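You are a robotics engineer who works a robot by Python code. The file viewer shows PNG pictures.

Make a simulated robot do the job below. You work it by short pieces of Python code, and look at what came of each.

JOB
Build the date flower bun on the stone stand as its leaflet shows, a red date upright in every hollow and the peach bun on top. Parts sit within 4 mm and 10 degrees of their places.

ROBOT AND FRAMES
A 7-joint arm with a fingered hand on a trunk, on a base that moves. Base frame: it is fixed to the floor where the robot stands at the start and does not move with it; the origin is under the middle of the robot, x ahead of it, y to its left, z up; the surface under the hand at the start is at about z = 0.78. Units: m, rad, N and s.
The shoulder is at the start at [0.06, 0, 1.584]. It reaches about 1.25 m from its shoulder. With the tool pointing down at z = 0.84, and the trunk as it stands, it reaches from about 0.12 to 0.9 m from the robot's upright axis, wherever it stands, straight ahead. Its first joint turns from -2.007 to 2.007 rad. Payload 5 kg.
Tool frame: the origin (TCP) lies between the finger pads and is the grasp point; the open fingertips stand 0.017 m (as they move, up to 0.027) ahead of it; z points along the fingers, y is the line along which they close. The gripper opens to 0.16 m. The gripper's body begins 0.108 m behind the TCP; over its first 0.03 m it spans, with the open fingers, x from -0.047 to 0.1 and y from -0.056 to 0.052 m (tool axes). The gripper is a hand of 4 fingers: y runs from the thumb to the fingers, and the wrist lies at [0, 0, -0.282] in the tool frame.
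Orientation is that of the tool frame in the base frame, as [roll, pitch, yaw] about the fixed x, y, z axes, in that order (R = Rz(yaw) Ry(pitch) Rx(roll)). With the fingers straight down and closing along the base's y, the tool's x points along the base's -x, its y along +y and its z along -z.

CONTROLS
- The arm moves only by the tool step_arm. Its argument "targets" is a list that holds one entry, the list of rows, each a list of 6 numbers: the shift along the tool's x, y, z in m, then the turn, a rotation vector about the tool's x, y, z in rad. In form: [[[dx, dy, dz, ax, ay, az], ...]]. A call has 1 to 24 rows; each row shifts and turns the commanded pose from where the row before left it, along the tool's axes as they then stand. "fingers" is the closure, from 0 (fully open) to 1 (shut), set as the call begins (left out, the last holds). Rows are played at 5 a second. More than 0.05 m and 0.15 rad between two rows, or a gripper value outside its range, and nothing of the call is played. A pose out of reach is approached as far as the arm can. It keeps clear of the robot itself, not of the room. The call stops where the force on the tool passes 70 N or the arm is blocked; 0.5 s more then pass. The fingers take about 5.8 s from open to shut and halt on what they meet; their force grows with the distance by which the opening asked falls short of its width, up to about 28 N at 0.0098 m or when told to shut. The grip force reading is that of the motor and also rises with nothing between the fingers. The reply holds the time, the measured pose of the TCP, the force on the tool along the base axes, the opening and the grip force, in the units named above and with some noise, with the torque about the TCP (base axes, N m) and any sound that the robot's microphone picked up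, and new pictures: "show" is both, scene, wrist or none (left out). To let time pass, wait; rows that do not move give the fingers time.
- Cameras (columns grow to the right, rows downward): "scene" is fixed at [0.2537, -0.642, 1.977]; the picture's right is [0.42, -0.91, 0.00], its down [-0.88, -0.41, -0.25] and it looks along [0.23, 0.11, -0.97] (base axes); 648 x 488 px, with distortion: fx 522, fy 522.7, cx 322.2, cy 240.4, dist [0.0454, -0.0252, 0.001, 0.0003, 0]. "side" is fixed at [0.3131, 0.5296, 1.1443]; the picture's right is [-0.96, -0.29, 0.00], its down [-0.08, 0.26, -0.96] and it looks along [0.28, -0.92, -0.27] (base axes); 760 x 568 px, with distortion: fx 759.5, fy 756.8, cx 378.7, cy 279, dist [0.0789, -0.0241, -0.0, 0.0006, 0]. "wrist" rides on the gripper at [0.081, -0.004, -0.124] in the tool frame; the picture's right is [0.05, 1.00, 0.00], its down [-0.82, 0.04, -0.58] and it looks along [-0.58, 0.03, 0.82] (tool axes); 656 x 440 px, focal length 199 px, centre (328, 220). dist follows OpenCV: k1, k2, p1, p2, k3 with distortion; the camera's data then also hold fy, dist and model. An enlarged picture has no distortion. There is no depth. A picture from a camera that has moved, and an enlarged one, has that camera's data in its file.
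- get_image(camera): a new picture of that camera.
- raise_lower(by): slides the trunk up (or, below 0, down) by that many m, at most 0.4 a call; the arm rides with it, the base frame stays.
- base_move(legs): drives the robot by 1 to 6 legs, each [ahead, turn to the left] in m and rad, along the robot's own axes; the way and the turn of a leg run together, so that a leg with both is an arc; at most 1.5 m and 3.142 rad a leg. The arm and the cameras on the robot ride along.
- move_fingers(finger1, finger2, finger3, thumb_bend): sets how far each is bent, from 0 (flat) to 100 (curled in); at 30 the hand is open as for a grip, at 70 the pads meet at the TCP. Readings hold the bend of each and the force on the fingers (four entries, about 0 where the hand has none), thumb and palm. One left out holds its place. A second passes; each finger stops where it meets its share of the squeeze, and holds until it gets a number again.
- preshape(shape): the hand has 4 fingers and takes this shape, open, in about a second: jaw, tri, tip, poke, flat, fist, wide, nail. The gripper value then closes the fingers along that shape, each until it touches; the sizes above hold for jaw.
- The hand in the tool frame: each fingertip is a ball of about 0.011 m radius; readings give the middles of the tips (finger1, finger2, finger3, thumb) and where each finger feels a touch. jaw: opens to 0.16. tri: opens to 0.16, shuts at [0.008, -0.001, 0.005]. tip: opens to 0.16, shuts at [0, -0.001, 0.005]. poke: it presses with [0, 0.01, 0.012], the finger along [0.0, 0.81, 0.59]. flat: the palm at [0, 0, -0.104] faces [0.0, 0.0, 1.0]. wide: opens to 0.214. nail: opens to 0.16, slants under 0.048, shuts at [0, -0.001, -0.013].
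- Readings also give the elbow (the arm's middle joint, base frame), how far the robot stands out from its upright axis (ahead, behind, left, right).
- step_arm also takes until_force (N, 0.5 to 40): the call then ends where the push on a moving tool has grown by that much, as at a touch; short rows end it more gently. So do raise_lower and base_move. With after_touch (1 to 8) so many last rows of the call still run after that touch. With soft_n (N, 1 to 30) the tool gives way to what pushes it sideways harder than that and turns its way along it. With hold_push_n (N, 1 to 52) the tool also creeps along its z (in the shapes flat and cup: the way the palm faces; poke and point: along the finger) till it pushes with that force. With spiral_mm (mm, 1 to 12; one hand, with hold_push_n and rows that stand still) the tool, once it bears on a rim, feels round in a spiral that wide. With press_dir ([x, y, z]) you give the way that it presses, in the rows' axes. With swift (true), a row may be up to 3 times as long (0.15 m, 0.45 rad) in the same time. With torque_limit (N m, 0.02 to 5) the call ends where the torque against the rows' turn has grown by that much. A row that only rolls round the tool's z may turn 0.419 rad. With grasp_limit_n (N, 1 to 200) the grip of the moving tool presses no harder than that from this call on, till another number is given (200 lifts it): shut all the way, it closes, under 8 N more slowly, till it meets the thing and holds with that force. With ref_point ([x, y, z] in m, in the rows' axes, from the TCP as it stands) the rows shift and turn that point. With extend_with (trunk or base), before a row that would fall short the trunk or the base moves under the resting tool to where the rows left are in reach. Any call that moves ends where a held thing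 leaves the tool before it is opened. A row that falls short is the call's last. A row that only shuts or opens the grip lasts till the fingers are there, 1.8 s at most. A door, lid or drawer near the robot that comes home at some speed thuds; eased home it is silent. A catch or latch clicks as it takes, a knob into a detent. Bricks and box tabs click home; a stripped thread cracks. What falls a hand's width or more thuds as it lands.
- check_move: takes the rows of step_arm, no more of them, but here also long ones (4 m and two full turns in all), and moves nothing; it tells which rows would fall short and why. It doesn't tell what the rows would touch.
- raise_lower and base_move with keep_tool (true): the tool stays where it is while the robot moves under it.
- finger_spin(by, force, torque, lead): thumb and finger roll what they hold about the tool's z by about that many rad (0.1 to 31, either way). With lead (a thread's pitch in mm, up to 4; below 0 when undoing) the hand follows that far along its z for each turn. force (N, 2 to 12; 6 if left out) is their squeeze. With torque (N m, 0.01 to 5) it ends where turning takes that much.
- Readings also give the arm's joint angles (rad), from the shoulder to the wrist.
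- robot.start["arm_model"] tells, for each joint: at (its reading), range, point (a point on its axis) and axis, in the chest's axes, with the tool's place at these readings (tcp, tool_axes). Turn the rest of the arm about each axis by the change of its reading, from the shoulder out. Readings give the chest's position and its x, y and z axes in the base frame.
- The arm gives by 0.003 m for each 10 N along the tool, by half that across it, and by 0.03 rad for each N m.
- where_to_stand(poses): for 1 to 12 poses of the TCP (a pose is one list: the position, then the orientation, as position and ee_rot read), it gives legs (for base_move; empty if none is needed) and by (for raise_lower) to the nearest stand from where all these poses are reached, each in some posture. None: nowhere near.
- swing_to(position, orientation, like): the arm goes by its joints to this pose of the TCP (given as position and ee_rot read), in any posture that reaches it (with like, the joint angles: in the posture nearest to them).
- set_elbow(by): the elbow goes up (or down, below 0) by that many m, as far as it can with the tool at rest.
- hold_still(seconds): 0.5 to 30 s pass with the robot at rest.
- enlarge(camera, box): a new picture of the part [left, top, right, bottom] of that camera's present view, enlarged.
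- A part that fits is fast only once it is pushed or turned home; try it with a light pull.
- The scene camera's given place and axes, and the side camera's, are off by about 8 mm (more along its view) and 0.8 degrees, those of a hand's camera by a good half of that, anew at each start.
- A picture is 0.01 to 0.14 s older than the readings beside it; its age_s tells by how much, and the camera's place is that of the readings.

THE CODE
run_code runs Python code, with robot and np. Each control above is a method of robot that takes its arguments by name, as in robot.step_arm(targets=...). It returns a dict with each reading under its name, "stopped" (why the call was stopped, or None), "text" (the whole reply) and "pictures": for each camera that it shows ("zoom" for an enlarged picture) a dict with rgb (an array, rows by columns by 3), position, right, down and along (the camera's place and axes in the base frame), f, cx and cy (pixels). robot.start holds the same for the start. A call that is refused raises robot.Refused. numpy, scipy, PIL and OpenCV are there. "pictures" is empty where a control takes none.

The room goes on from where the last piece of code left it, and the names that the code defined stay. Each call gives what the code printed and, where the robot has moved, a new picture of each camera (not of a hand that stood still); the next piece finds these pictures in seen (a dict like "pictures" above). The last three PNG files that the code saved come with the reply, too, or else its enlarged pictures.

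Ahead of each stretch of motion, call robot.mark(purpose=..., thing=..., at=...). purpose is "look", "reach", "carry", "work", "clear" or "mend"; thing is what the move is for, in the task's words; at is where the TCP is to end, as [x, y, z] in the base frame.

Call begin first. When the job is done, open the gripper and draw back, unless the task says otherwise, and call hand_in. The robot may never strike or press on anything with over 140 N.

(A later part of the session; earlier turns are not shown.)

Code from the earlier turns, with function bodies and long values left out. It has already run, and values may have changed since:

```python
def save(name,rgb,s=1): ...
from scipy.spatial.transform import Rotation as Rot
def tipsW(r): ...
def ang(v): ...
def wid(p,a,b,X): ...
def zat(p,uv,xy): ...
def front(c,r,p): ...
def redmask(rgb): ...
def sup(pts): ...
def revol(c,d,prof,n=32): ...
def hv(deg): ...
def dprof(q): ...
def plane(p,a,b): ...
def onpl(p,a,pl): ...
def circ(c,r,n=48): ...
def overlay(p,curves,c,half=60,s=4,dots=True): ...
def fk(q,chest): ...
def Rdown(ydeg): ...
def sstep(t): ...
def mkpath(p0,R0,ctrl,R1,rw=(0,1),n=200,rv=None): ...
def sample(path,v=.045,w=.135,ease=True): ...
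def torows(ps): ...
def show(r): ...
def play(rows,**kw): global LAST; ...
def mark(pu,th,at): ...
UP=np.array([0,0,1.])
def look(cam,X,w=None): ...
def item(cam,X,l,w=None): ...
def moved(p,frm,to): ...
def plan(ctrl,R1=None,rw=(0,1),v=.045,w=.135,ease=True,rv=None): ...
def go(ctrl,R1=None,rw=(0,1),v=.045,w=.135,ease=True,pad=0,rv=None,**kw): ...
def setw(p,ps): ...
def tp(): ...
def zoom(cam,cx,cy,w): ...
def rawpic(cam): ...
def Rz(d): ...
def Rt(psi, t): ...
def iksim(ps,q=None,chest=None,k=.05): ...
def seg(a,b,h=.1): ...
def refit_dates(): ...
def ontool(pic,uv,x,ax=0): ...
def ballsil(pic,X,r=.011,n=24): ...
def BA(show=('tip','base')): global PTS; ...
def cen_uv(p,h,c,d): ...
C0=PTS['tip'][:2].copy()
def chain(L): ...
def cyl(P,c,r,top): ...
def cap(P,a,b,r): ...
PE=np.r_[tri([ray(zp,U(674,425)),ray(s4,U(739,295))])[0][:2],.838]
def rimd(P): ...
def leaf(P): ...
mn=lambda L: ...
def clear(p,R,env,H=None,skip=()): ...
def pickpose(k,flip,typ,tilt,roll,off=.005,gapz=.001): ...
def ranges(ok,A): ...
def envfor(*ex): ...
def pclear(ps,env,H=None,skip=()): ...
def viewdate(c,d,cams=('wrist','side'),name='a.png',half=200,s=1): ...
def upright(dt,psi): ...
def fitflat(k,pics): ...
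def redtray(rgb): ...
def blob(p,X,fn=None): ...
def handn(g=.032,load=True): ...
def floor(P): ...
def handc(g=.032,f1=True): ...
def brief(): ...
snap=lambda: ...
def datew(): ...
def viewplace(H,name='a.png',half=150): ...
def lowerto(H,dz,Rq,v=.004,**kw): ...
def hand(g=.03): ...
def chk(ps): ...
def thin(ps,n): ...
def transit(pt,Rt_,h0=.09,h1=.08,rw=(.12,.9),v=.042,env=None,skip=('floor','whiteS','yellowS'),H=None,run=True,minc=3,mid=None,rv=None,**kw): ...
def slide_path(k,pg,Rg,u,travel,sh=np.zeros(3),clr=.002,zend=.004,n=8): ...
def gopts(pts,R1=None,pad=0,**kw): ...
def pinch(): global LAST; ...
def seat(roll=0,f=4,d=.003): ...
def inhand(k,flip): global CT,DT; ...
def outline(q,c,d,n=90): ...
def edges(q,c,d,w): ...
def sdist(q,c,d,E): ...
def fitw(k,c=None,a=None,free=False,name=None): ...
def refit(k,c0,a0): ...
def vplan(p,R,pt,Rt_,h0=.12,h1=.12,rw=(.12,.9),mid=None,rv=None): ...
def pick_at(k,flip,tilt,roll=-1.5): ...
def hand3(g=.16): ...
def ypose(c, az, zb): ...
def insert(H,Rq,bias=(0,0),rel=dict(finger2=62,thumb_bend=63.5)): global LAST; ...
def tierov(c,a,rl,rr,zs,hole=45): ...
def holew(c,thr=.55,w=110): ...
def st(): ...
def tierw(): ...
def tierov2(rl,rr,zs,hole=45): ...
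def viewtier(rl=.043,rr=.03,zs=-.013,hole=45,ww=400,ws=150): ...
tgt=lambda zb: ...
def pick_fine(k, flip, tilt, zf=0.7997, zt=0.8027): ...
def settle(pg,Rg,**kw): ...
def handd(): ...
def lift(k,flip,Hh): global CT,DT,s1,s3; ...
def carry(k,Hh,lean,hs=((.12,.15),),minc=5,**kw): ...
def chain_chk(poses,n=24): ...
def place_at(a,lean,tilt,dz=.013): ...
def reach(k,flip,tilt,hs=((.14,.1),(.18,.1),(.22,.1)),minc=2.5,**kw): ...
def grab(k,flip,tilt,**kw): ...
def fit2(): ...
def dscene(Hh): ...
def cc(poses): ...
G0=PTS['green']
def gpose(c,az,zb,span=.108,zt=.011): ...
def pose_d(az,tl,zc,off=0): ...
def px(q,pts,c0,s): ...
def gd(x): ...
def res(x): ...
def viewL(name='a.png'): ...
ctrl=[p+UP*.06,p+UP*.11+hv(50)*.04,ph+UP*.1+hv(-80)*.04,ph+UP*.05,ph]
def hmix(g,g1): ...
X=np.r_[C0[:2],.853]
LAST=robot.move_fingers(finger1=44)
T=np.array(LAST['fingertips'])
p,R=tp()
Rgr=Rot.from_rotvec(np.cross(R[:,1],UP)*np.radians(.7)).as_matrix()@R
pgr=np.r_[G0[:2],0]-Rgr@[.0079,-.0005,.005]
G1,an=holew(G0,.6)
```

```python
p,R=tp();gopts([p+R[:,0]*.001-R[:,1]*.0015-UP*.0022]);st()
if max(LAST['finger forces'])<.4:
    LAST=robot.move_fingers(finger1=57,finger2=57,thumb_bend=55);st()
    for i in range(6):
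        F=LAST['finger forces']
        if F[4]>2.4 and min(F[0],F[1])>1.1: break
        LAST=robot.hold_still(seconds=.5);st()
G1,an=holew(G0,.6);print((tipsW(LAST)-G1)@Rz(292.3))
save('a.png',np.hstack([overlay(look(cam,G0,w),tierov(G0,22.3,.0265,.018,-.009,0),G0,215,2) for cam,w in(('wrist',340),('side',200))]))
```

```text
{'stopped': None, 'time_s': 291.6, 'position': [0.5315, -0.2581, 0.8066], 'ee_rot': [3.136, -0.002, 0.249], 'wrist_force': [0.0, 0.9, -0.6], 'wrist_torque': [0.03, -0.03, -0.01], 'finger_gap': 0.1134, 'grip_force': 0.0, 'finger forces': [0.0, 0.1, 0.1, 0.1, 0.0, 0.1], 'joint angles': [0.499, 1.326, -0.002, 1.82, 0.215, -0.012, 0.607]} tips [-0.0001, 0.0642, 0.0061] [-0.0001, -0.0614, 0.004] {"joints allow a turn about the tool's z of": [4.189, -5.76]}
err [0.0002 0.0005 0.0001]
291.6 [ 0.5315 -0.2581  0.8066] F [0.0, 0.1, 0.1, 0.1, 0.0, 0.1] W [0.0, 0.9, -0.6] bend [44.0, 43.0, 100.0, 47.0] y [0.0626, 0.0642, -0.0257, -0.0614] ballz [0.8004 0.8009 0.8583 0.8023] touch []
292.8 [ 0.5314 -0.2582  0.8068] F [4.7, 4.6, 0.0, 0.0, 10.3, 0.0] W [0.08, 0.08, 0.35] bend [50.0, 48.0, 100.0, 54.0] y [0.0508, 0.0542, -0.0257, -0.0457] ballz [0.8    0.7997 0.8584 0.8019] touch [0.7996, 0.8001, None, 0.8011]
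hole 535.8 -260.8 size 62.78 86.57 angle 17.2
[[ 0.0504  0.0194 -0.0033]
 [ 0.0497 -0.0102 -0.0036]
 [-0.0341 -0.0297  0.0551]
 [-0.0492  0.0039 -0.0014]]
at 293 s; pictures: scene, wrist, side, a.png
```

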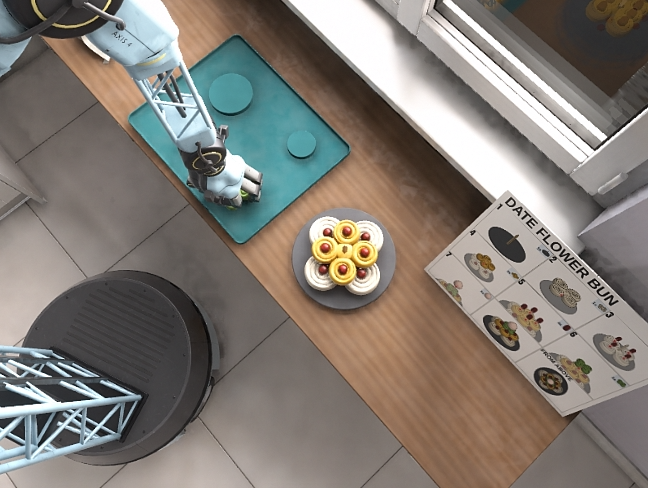

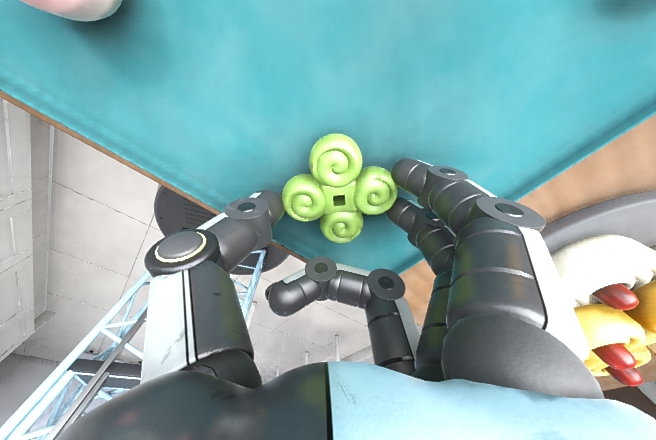

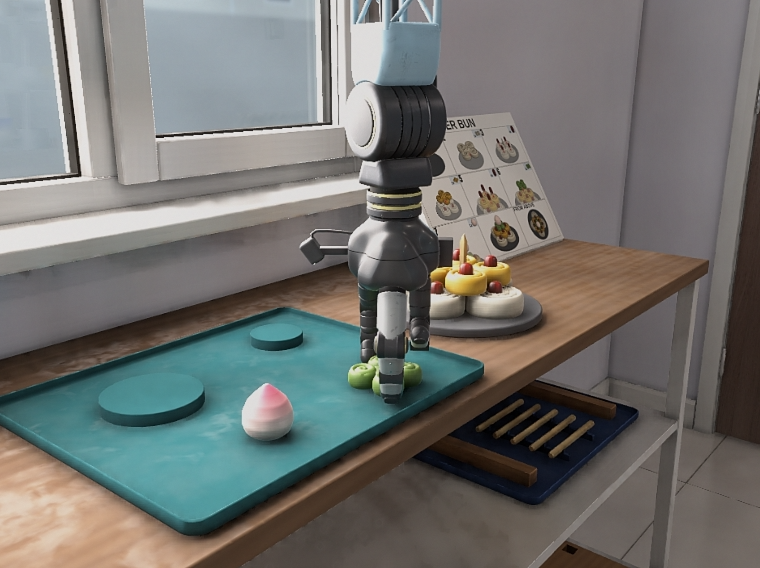

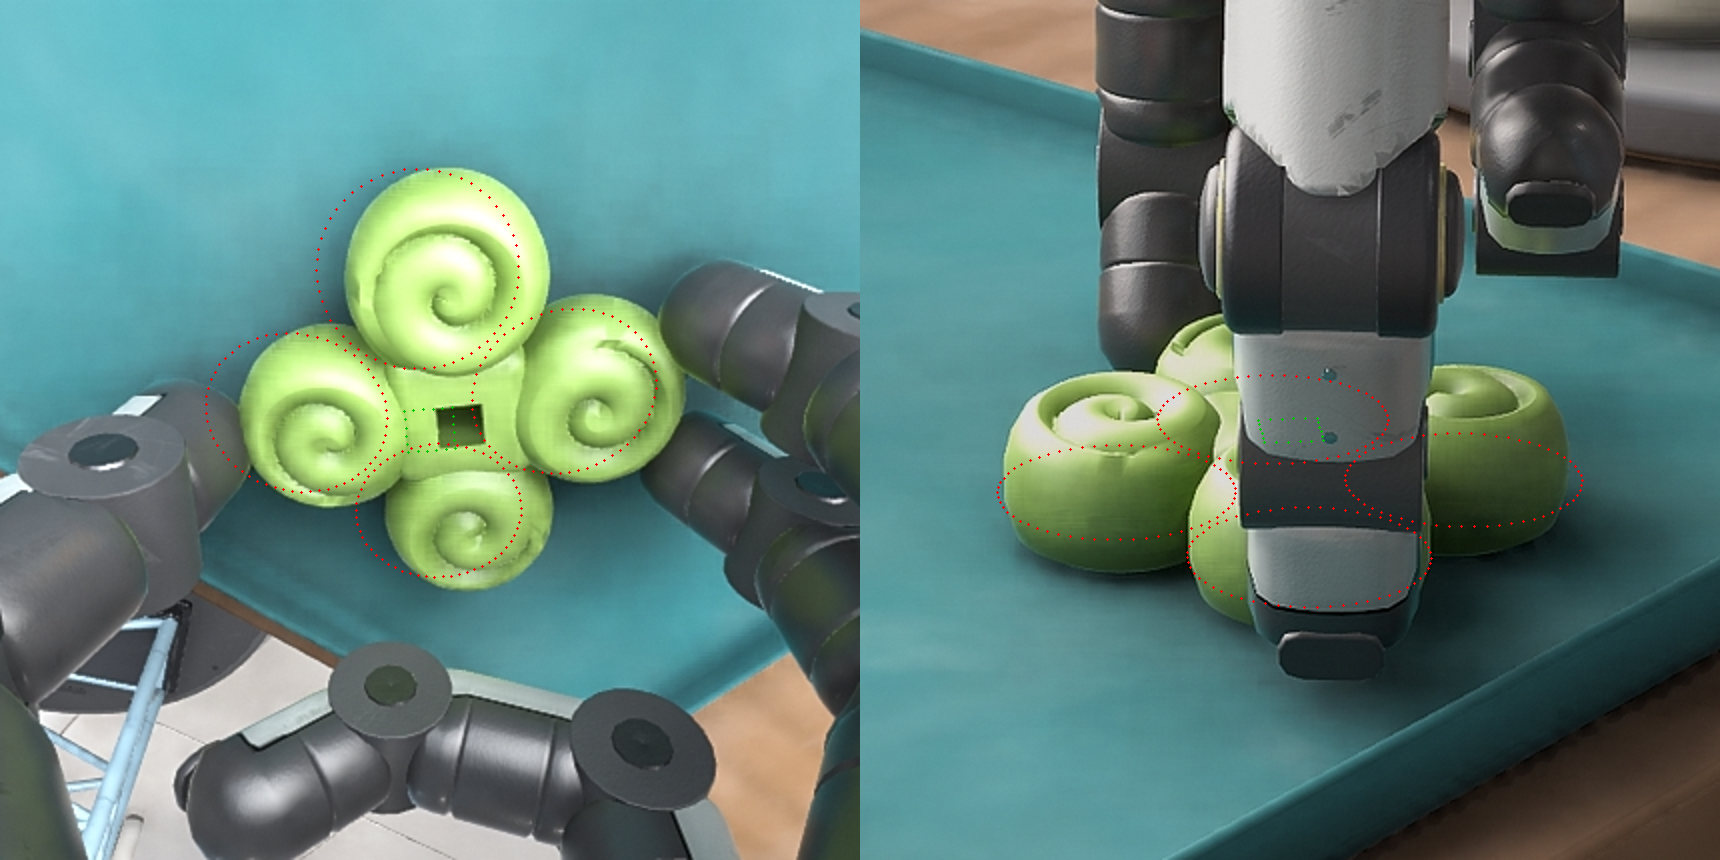

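```python
p,R=tp();G1,an=holew(G0+R[:,1]*.006,.6);YT=R.T@(G1-p);RY=R.T@Rz(an-90);print(YT,LAST['touch'])
sA=zoom('wrist',338,195,160)['rgb']
mark('carry','green tier',np.r_[C0[:2],.875])
go([p+UP*.013],v=.004,ease=False,pad=1);st();viewtier(.0265,.0175,-.009,0,340,130);holew(tierw()[0],.6);print(tierw()[0])
save('b.png',np.hstack([sA,zoom('wrist',338,195,160)['rgb']]))
```

```text
hole 541.2 -262.2 size 8.76 8.82 angle 23.8
[0.0085 0.0063 0.0035] [[0.0236, 0.0461, 0.0076], [0.0037, 0.0469, 0.007], None, [0.0007, -0.0358, 0.0055]]
{'stopped': None, 'time_s': 293.9, 'position': [0.5304, -0.2587, 0.8192], 'ee_rot': [3.136, -0.004, 0.249], 'wrist_force': [-0.3, -0.4, -0.6], 'wrist_torque': [0.0, 0.0, -0.03], 'finger_gap': 0.0865, 'grip_force': 10.0, 'finger forces': [5.1, 5.0, 0.0, 0.0, 10.4, 0.1], 'joint angles': [0.501, 1.302, -0.002, 1.841, 0.215, -0.009, 0.606]} tips [0.0009, 0.0551, 0.0069] [0.0002, -0.0449, 0.0038] {'touch': [[0.0241, 0.0451, 0.0071], [0.0038, 0.048, 0.0069], None, [0.0009, -0.0369, 0.0057]], "joints allow a turn about the tool's z of": [3.84, -5.76]}
rows 4 at [ 0.5304 -0.2587  0.8192] err [-0.001  -0.0005 -0.0006] [0. 0. 0.]
293.9 [ 0.5304 -0.2587  0.8192] F [5.1, 5.0, 0.0, 0.0, 10.4, 0.1] W [-0.3, -0.4, -0.6] bend [49.0, 48.0, 100.0, 54.0] y [0.0519, 0.0551, -0.0257, -0.0449] ballz [0.813  0.8126 0.8708 0.8151] touch [0.8124, 0.8126, None, 0.8133]
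hole 540.4 -263.5 size 8.78 8.8 angle 24.0
[ 0.5402 -0.2627  0.8158]
at 294 s; pictures: scene, wrist, side, a.png, b.png
```

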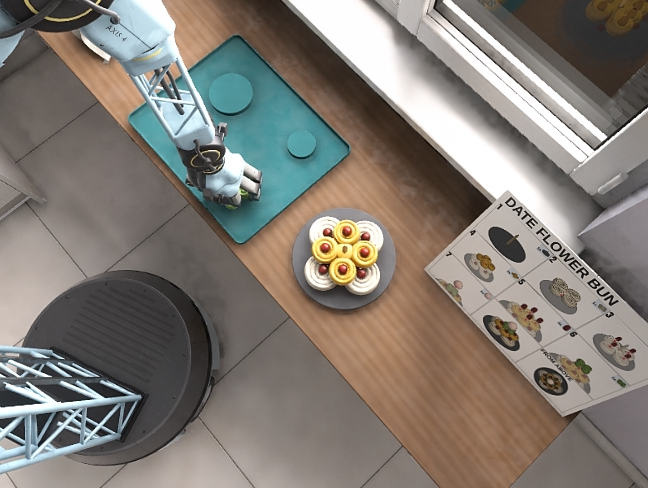

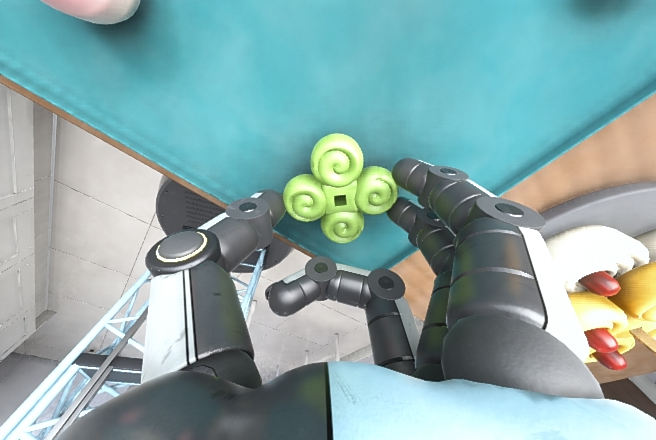

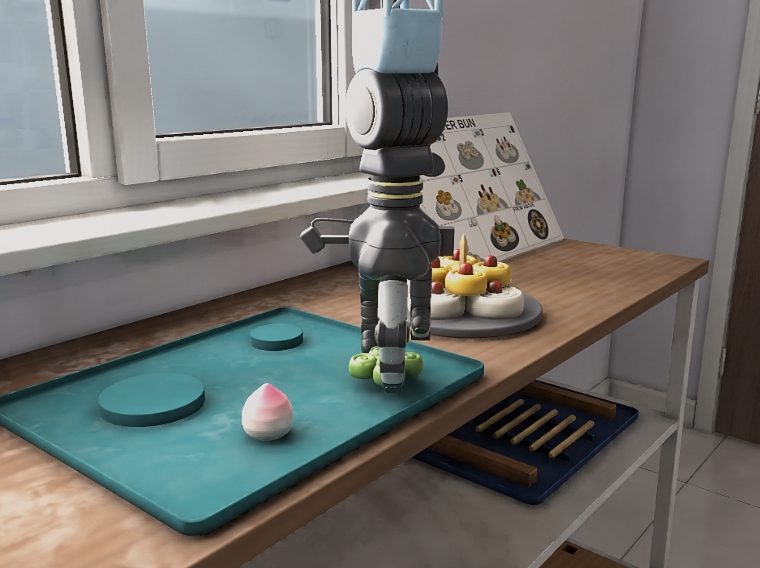

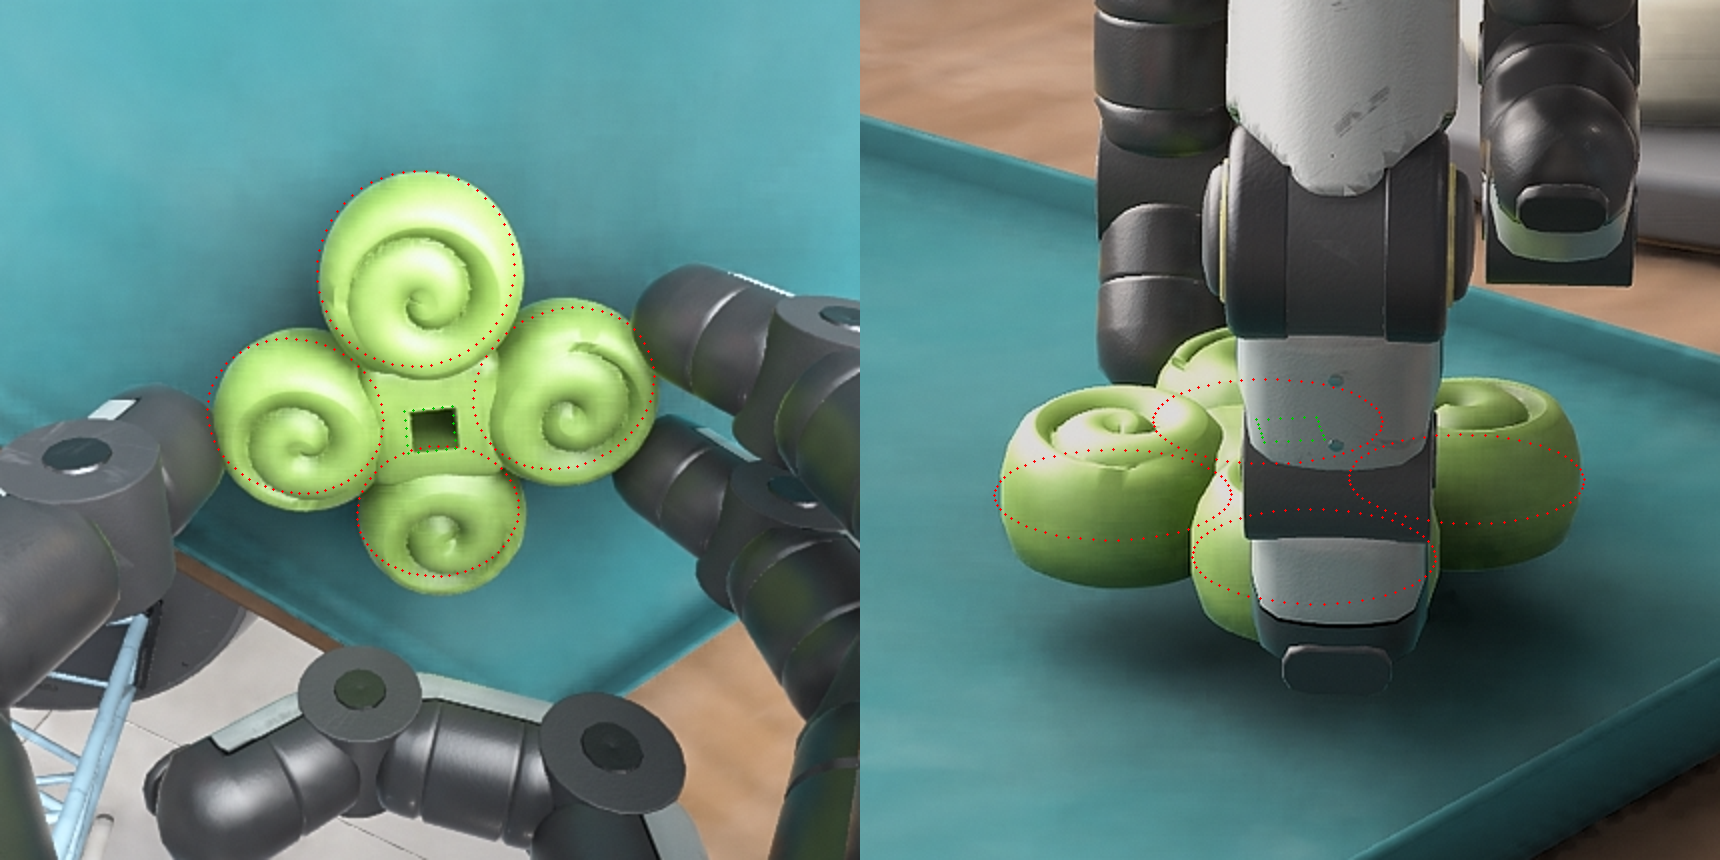

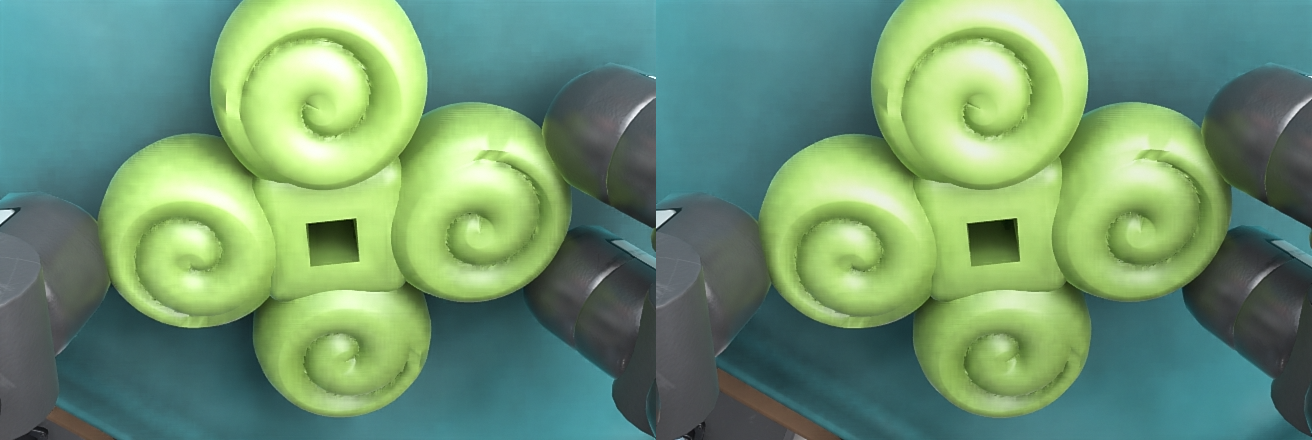

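```python
p,R=tp();G1,an=holew(tierw()[0],.6);YT=R.T@(G1-p);RY=R.T@Rz(23.9-90)
RqG=Rz(-26.5)@RY.T;tgt=lambda zb:np.r_[C0[:2]+[.0002,-.0001],zb+.0183]-RqG@YT
ph=tgt(.9027+.009)
ctrl=[p+UP*.08,p+UP*.14,ph+UP*.04+(p-ph)*[.2,.2,0],ph+UP*.02,ph]
ps=plan(ctrl,RqG,(.1,.9),.035);pc=pclear(ps,envfor('green'),hand3(.08));cm=chk(ps+[(tgt(.8535),RqG)]);print(len(ps),pc,cm)
print([(round(float(np.linalg.norm((a+b@YT)[:2]-C0[:2])),3),round(float((a+b@YT)[2]-.0183),3)) for a,b in ps])
if pc[0]>5 and cm.startswith('every'):
    mark('carry','green tier',tgt(.8535))
    go(ctrl,RqG,(.1,.9),.035,pad=1);st();viewtier(.0265,.0175,-.009,0,340,130);G1,an=holew(tierw()[0],.6);c,Q=tierw();print(c,G1[:2]-C0[:2],Rot.from_matrix(Q).as_euler('xyz',degrees=True))
```

```text
hole 540.5 -263.5 size 8.78 8.8 angle 23.9
15 (17.3, 'tht', 'floor', 'row 1/14') every row is in reach
[(0.304, 0.797), (0.304, 0.809), (0.303, 0.832), (0.292, 0.864), (0.271, 0.888), (0.243, 0.905), (0.213, 0.917), (0.181, 0.925), (0.149, 0.93), (0.117, 0.933), (0.085, 0.934), (0.052, 0.932), (0.023, 0.927), (0.005, 0.92), (0.0, 0.912)]
{'stopped': None, 'time_s': 297.4, 'position': [0.5004, -0.5697, 0.9365], 'ee_rot': [3.133, 0.006, 0.938], 'wrist_force': [0.0, -0.3, 0.3], 'wrist_torque': [0.01, -0.01, 0.0], 'finger_gap': 0.0865, 'grip_force': 10.4, 'finger forces': [5.0, 5.0, 0.0, 0.0, 10.4, 0.1], 'joint angles': [0.995, 1.196, 0.117, 1.508, -0.262, 0.443, -0.084]} tips [0.0009, 0.0551, 0.0069] [0.0002, -0.0449, 0.0038] {'touch': [[0.0237, 0.0461, 0.007], [0.0036, 0.0478, 0.0068], None, [0.0015, -0.035, 0.0063]], "joints allow a turn about the tool's z of": [4.014, -3.491]}
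rows 14 at [ 0.5004 -0.5697  0.9365] err [ 0.0019 -0.0007  0.0031] [-0.0098  0.0035 -0.0021]
297.4 [ 0.5004 -0.5697  0.9365] F [5.0, 5.0, 0.0, 0.0, 10.4, 0.1] W [0.0, -0.3, 0.3] bend [49.0, 48.0, 100.0, 54.0] y [0.0519, 0.0551, -0.0257, -0.0449] ballz [0.9302 0.9301 0.9884 0.9323] touch [0.9298, 0.9301, None, 0.9299]
hole 511.3 -567.1 size 8.87 8.8 angle 63.5
[ 0.5112 -0.5671  0.933 ] [ 0.0021 -0.0009] [ -0.5936  -0.0736 -26.6227]
at 297 s; pictures: scene, wrist, side, a.png
```

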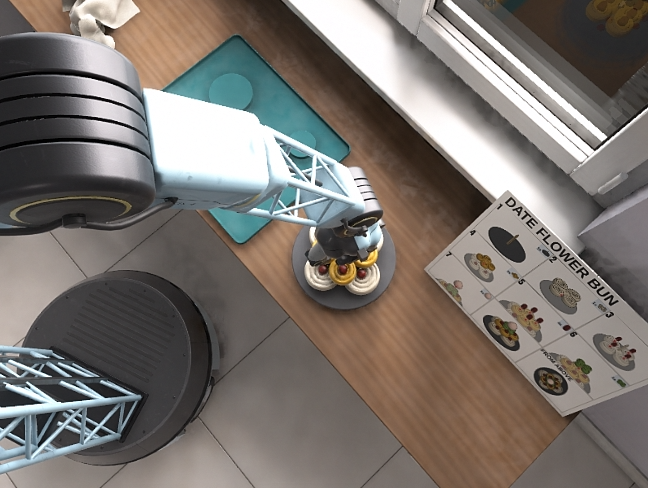

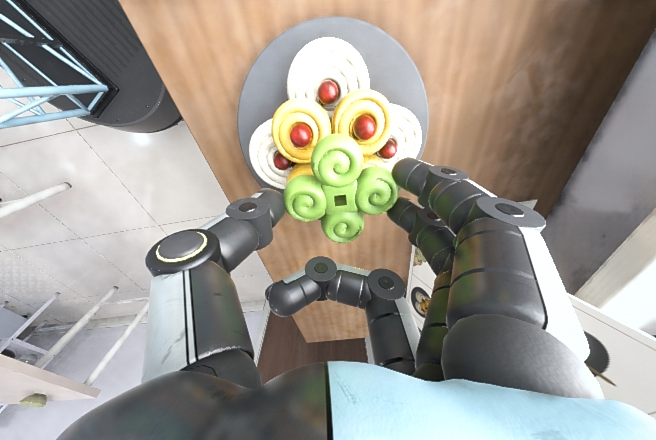

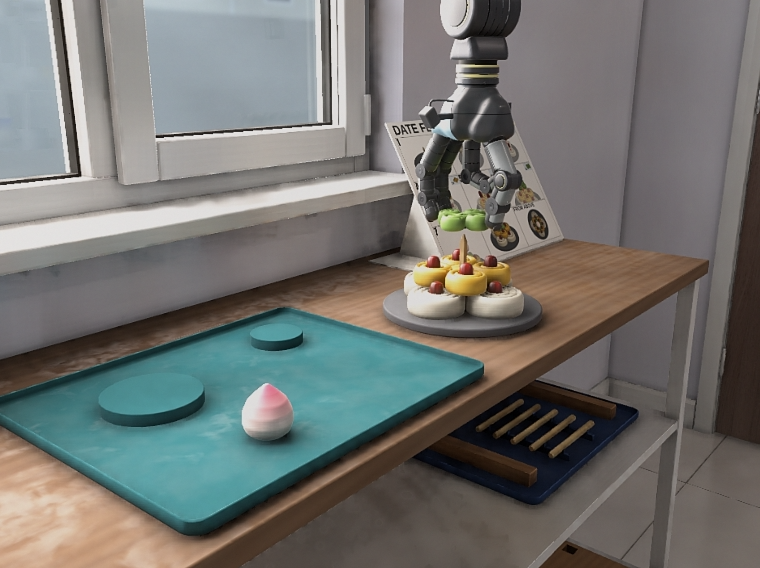

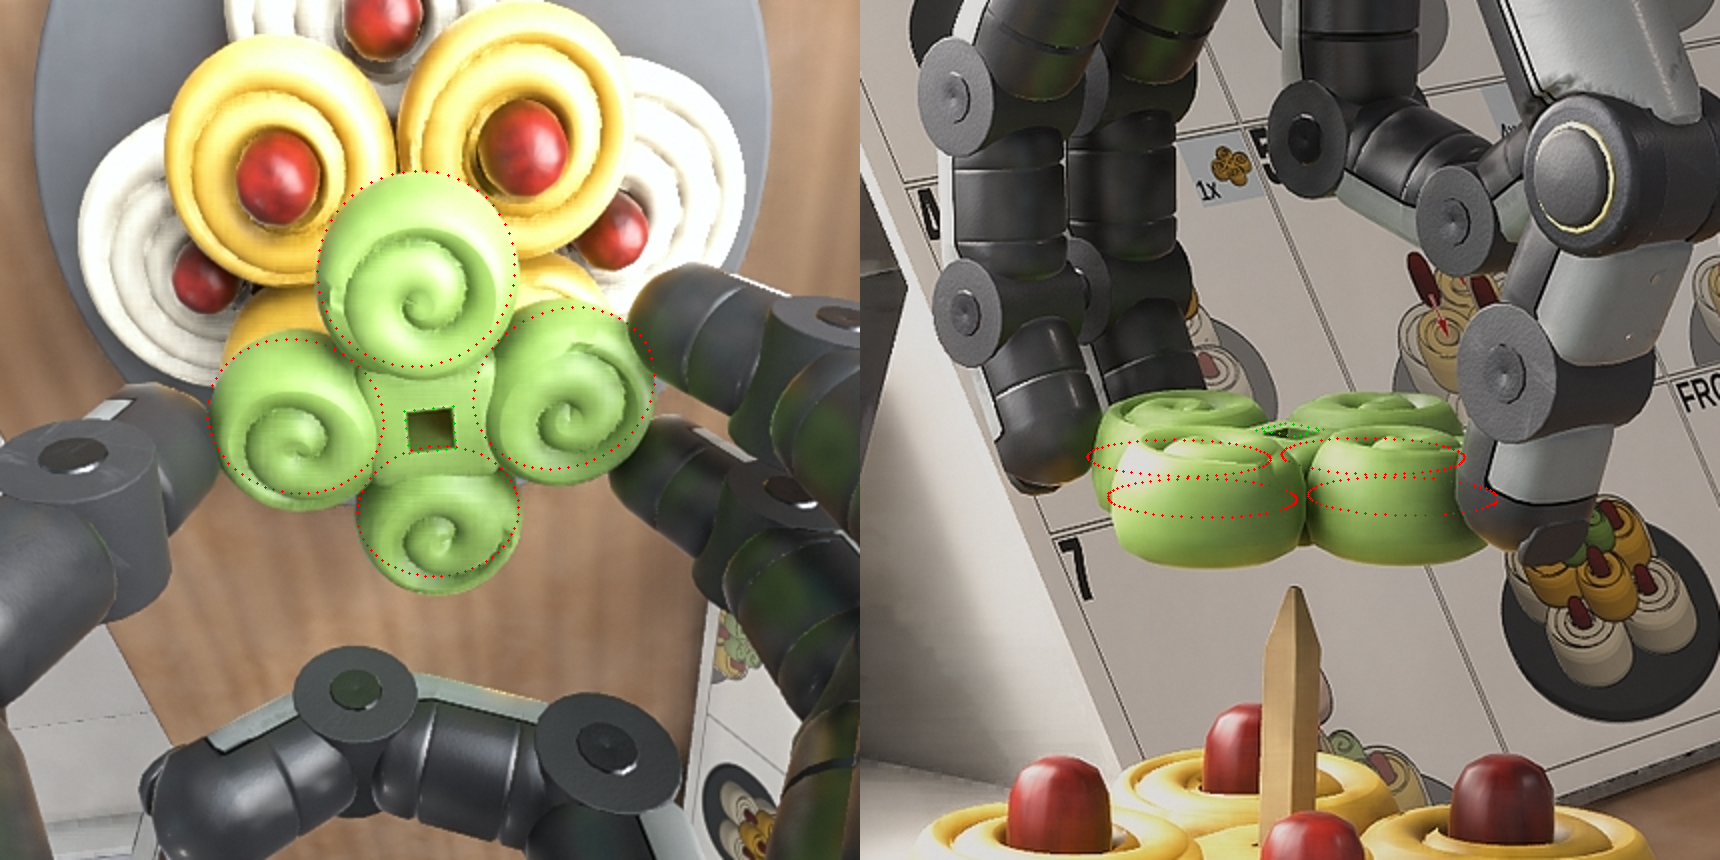

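```python
p,R=tp();t=np.r_[p[:2]+[-.0015,.0006],tgt(.872)[2]]
gopts([np.r_[t[:2],p[2]-.005]]+[np.r_[t[:2],z] for z in np.linspace(p[2]-.01,t[2],8)],until_force=5);st();viewtier(.0265,.0175,-.009,0,340,130);c,Q=tierw();print(c,c[:2]-C0[:2],Rot.from_matrix(Q).as_euler('xyz',degrees=True))
```

```text
{'stopped': None, 'time_s': 299.6, 'position': [0.4971, -0.5689, 0.8923], 'ee_rot': [3.133, 0.006, 0.938], 'wrist_force': [0.8, -0.4, -0.2], 'wrist_torque': [0.03, 0.02, -0.02], 'finger_gap': 0.0865, 'grip_force': 10.3, 'finger forces': [5.2, 4.9, 0.1, 0.1, 10.5, 0.0], 'joint angles': [0.988, 1.271, 0.106, 1.459, -0.262, 0.415, -0.086]} tips [0.0009, 0.0551, 0.0069] [0.0002, -0.0449, 0.0038] {'touch': [[0.0237, 0.0473, 0.0077], [0.0044, 0.0484, 0.0068], None, [0.001, -0.0348, 0.0056]], "joints allow a turn about the tool's z of": [4.014, -3.491]}
err [-0.0018  0.0002 -0.0014]
299.6 [ 0.4971 -0.5689  0.8923] F [5.2, 4.9, 0.1, 0.1, 10.5, 0.0] W [0.8, -0.4, -0.2] bend [49.0, 48.0, 100.0, 54.0] y [0.0519, 0.0551, -0.0257, -0.0449] ballz [0.886  0.8859 0.9442 0.8881] touch [0.8849, 0.8859, None, 0.8864]
[ 0.5079 -0.5663  0.8888] [-0.0013 -0.    ] [ -0.5936  -0.0736 -26.6227]
at 300 s; pictures: scene, wrist, side, a.png
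```

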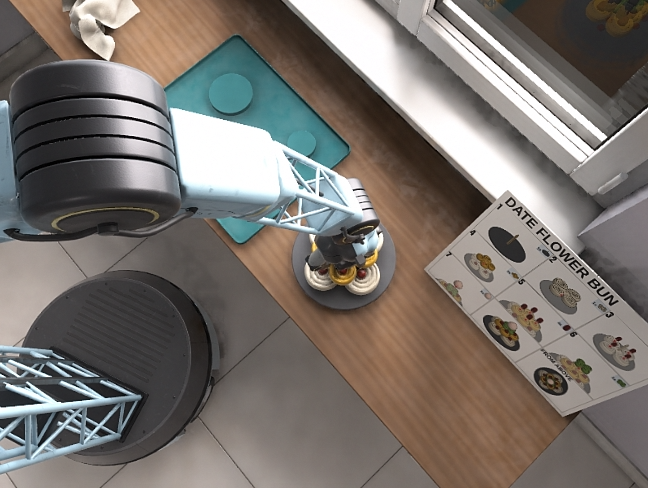

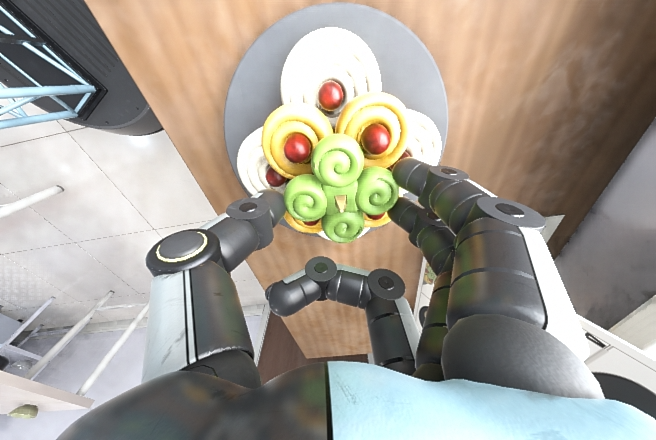

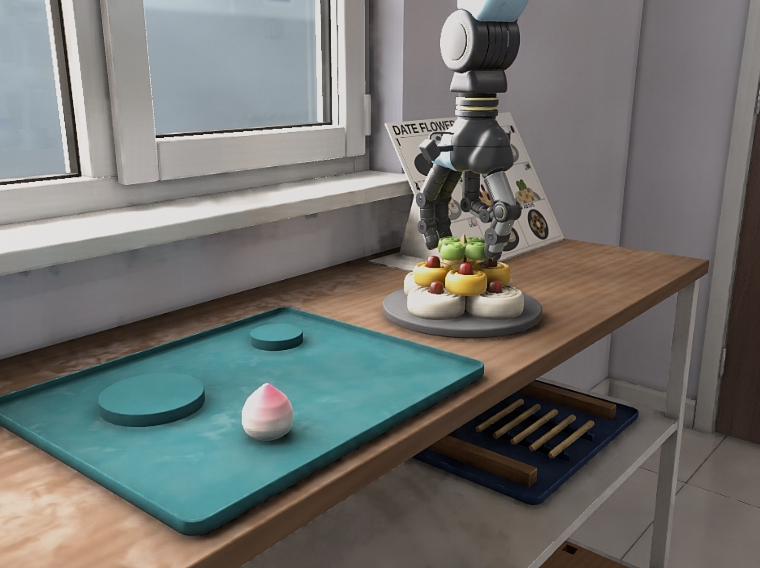

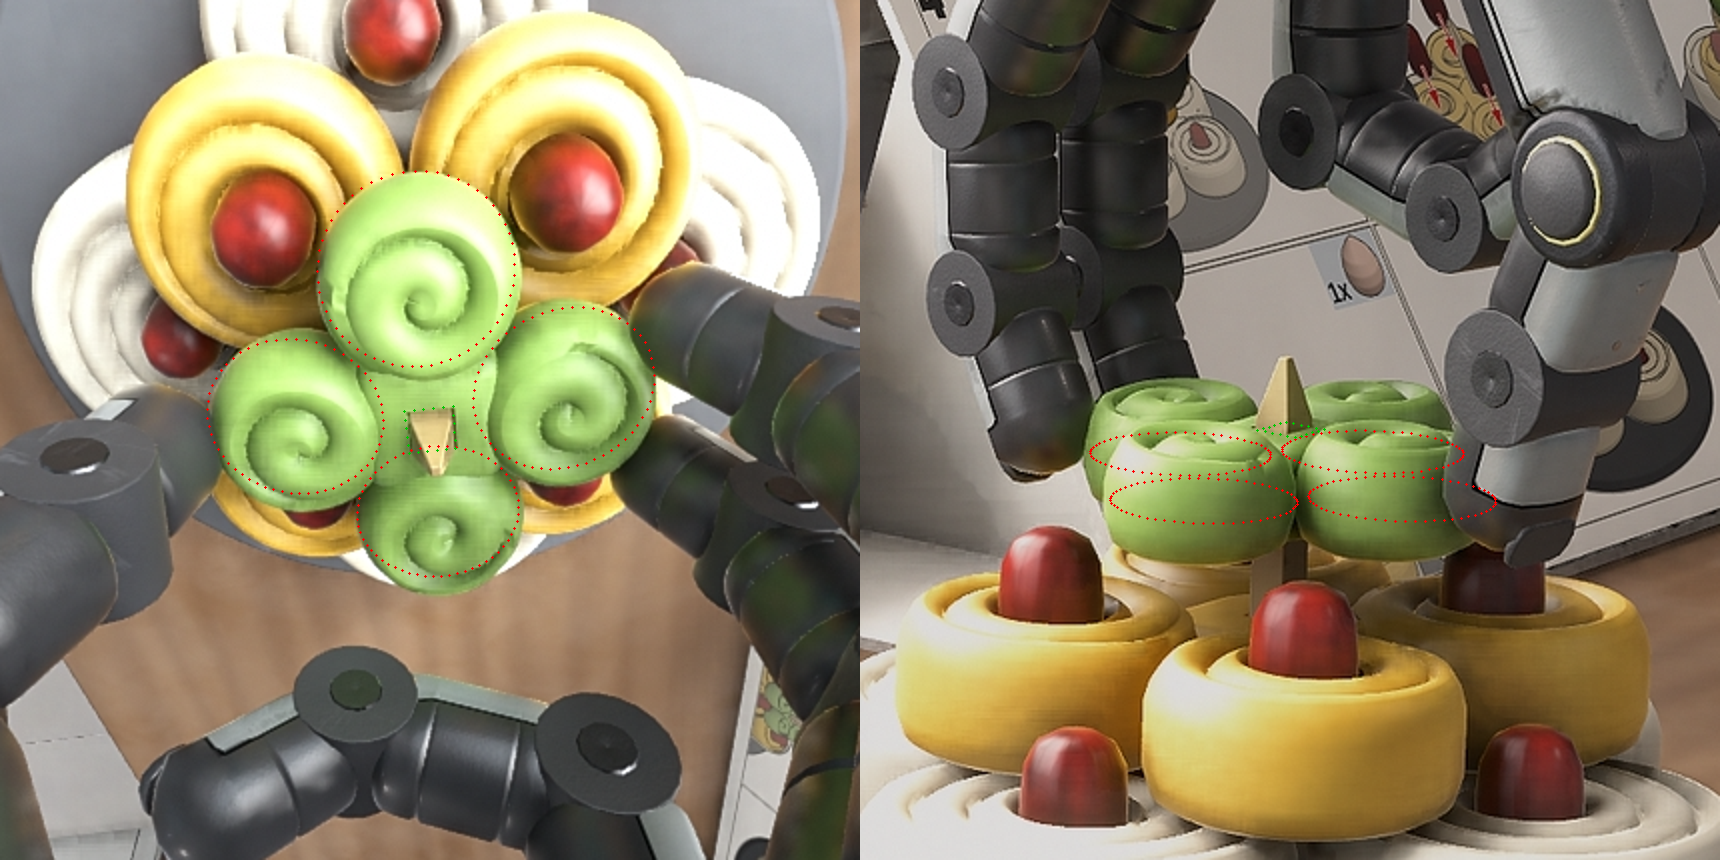

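```python
p,R=tp();t=np.r_[p[:2]+[.0003,-.0001],tgt(.8535)[2]-.001]
gopts([p+(t-p)*s for s in(.25,.5,.7,.83,.93,1)],until_force=3.5);st();viewtier(.0265,.0175,-.009,0,340,130);c,Q=tierw();print(c,c[:2]-C0[:2],Rot.from_matrix(Q).as_euler('xyz',degrees=True))
Pc=np.r_[PE[:2],.81];qa=look('side',Pc,126);qb=look('scene',Pc,108)
save('b.png',np.hstack([overlay(qa,[],Pc,215,2),overlay(qb,[],Pc,215,2)]))
```

```text
{'stopped': "stopped in row 6: the force on the tool changed by as much as was asked; the commanded pose now lies on the row's line, as far along as the tool got", 'time_s': 301.4, 'position': [0.4983, -0.5691, 0.8783], 'ee_rot': [3.131, 0.006, 0.941], 'wrist_force': [-0.4, 0.8, 1.7], 'wrist_torque': [-0.01, -0.03, 0.0], 'finger_gap': 0.0865, 'grip_force': 10.5, 'finger forces': [5.3, 5.0, 0.1, 0.0, 11.3, 0.0], 'joint angles': [0.986, 1.299, 0.105, 1.438, -0.26, 0.407, -0.089]} tips [0.0009, 0.0551, 0.0069] [0.0002, -0.0449, 0.0038] {'touch': [[0.024, 0.0473, 0.0068], [0.0041, 0.0479, 0.0065], None, [0.0014, -0.0346, 0.0062]], "joints allow a turn about the tool's z of": [4.014, -3.491], 'stopped in row 6': "the force on the tool changed by as much as was asked; the commanded pose now lies on the row's line, as far along as the tool got"}
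err [ 0.0009 -0.0001  0.0041]
301.4 [ 0.4983 -0.5691  0.8783] F [5.3, 5.0, 0.1, 0.0, 11.3, 0.0] W [-0.4, 0.8, 1.7] bend [49.0, 48.0, 100.0, 54.0] y [0.0519, 0.0551, -0.0257, -0.0449] ballz [0.8721 0.872  0.9301 0.874 ] touch [0.8719, 0.8723, None, 0.8717]
[ 0.5091 -0.5664  0.8748] [-0.0001 -0.0002] [ -0.6128  -0.1866 -26.45  ]
at 301 s; pictures: scene, wrist, side, a.png, b.png
```

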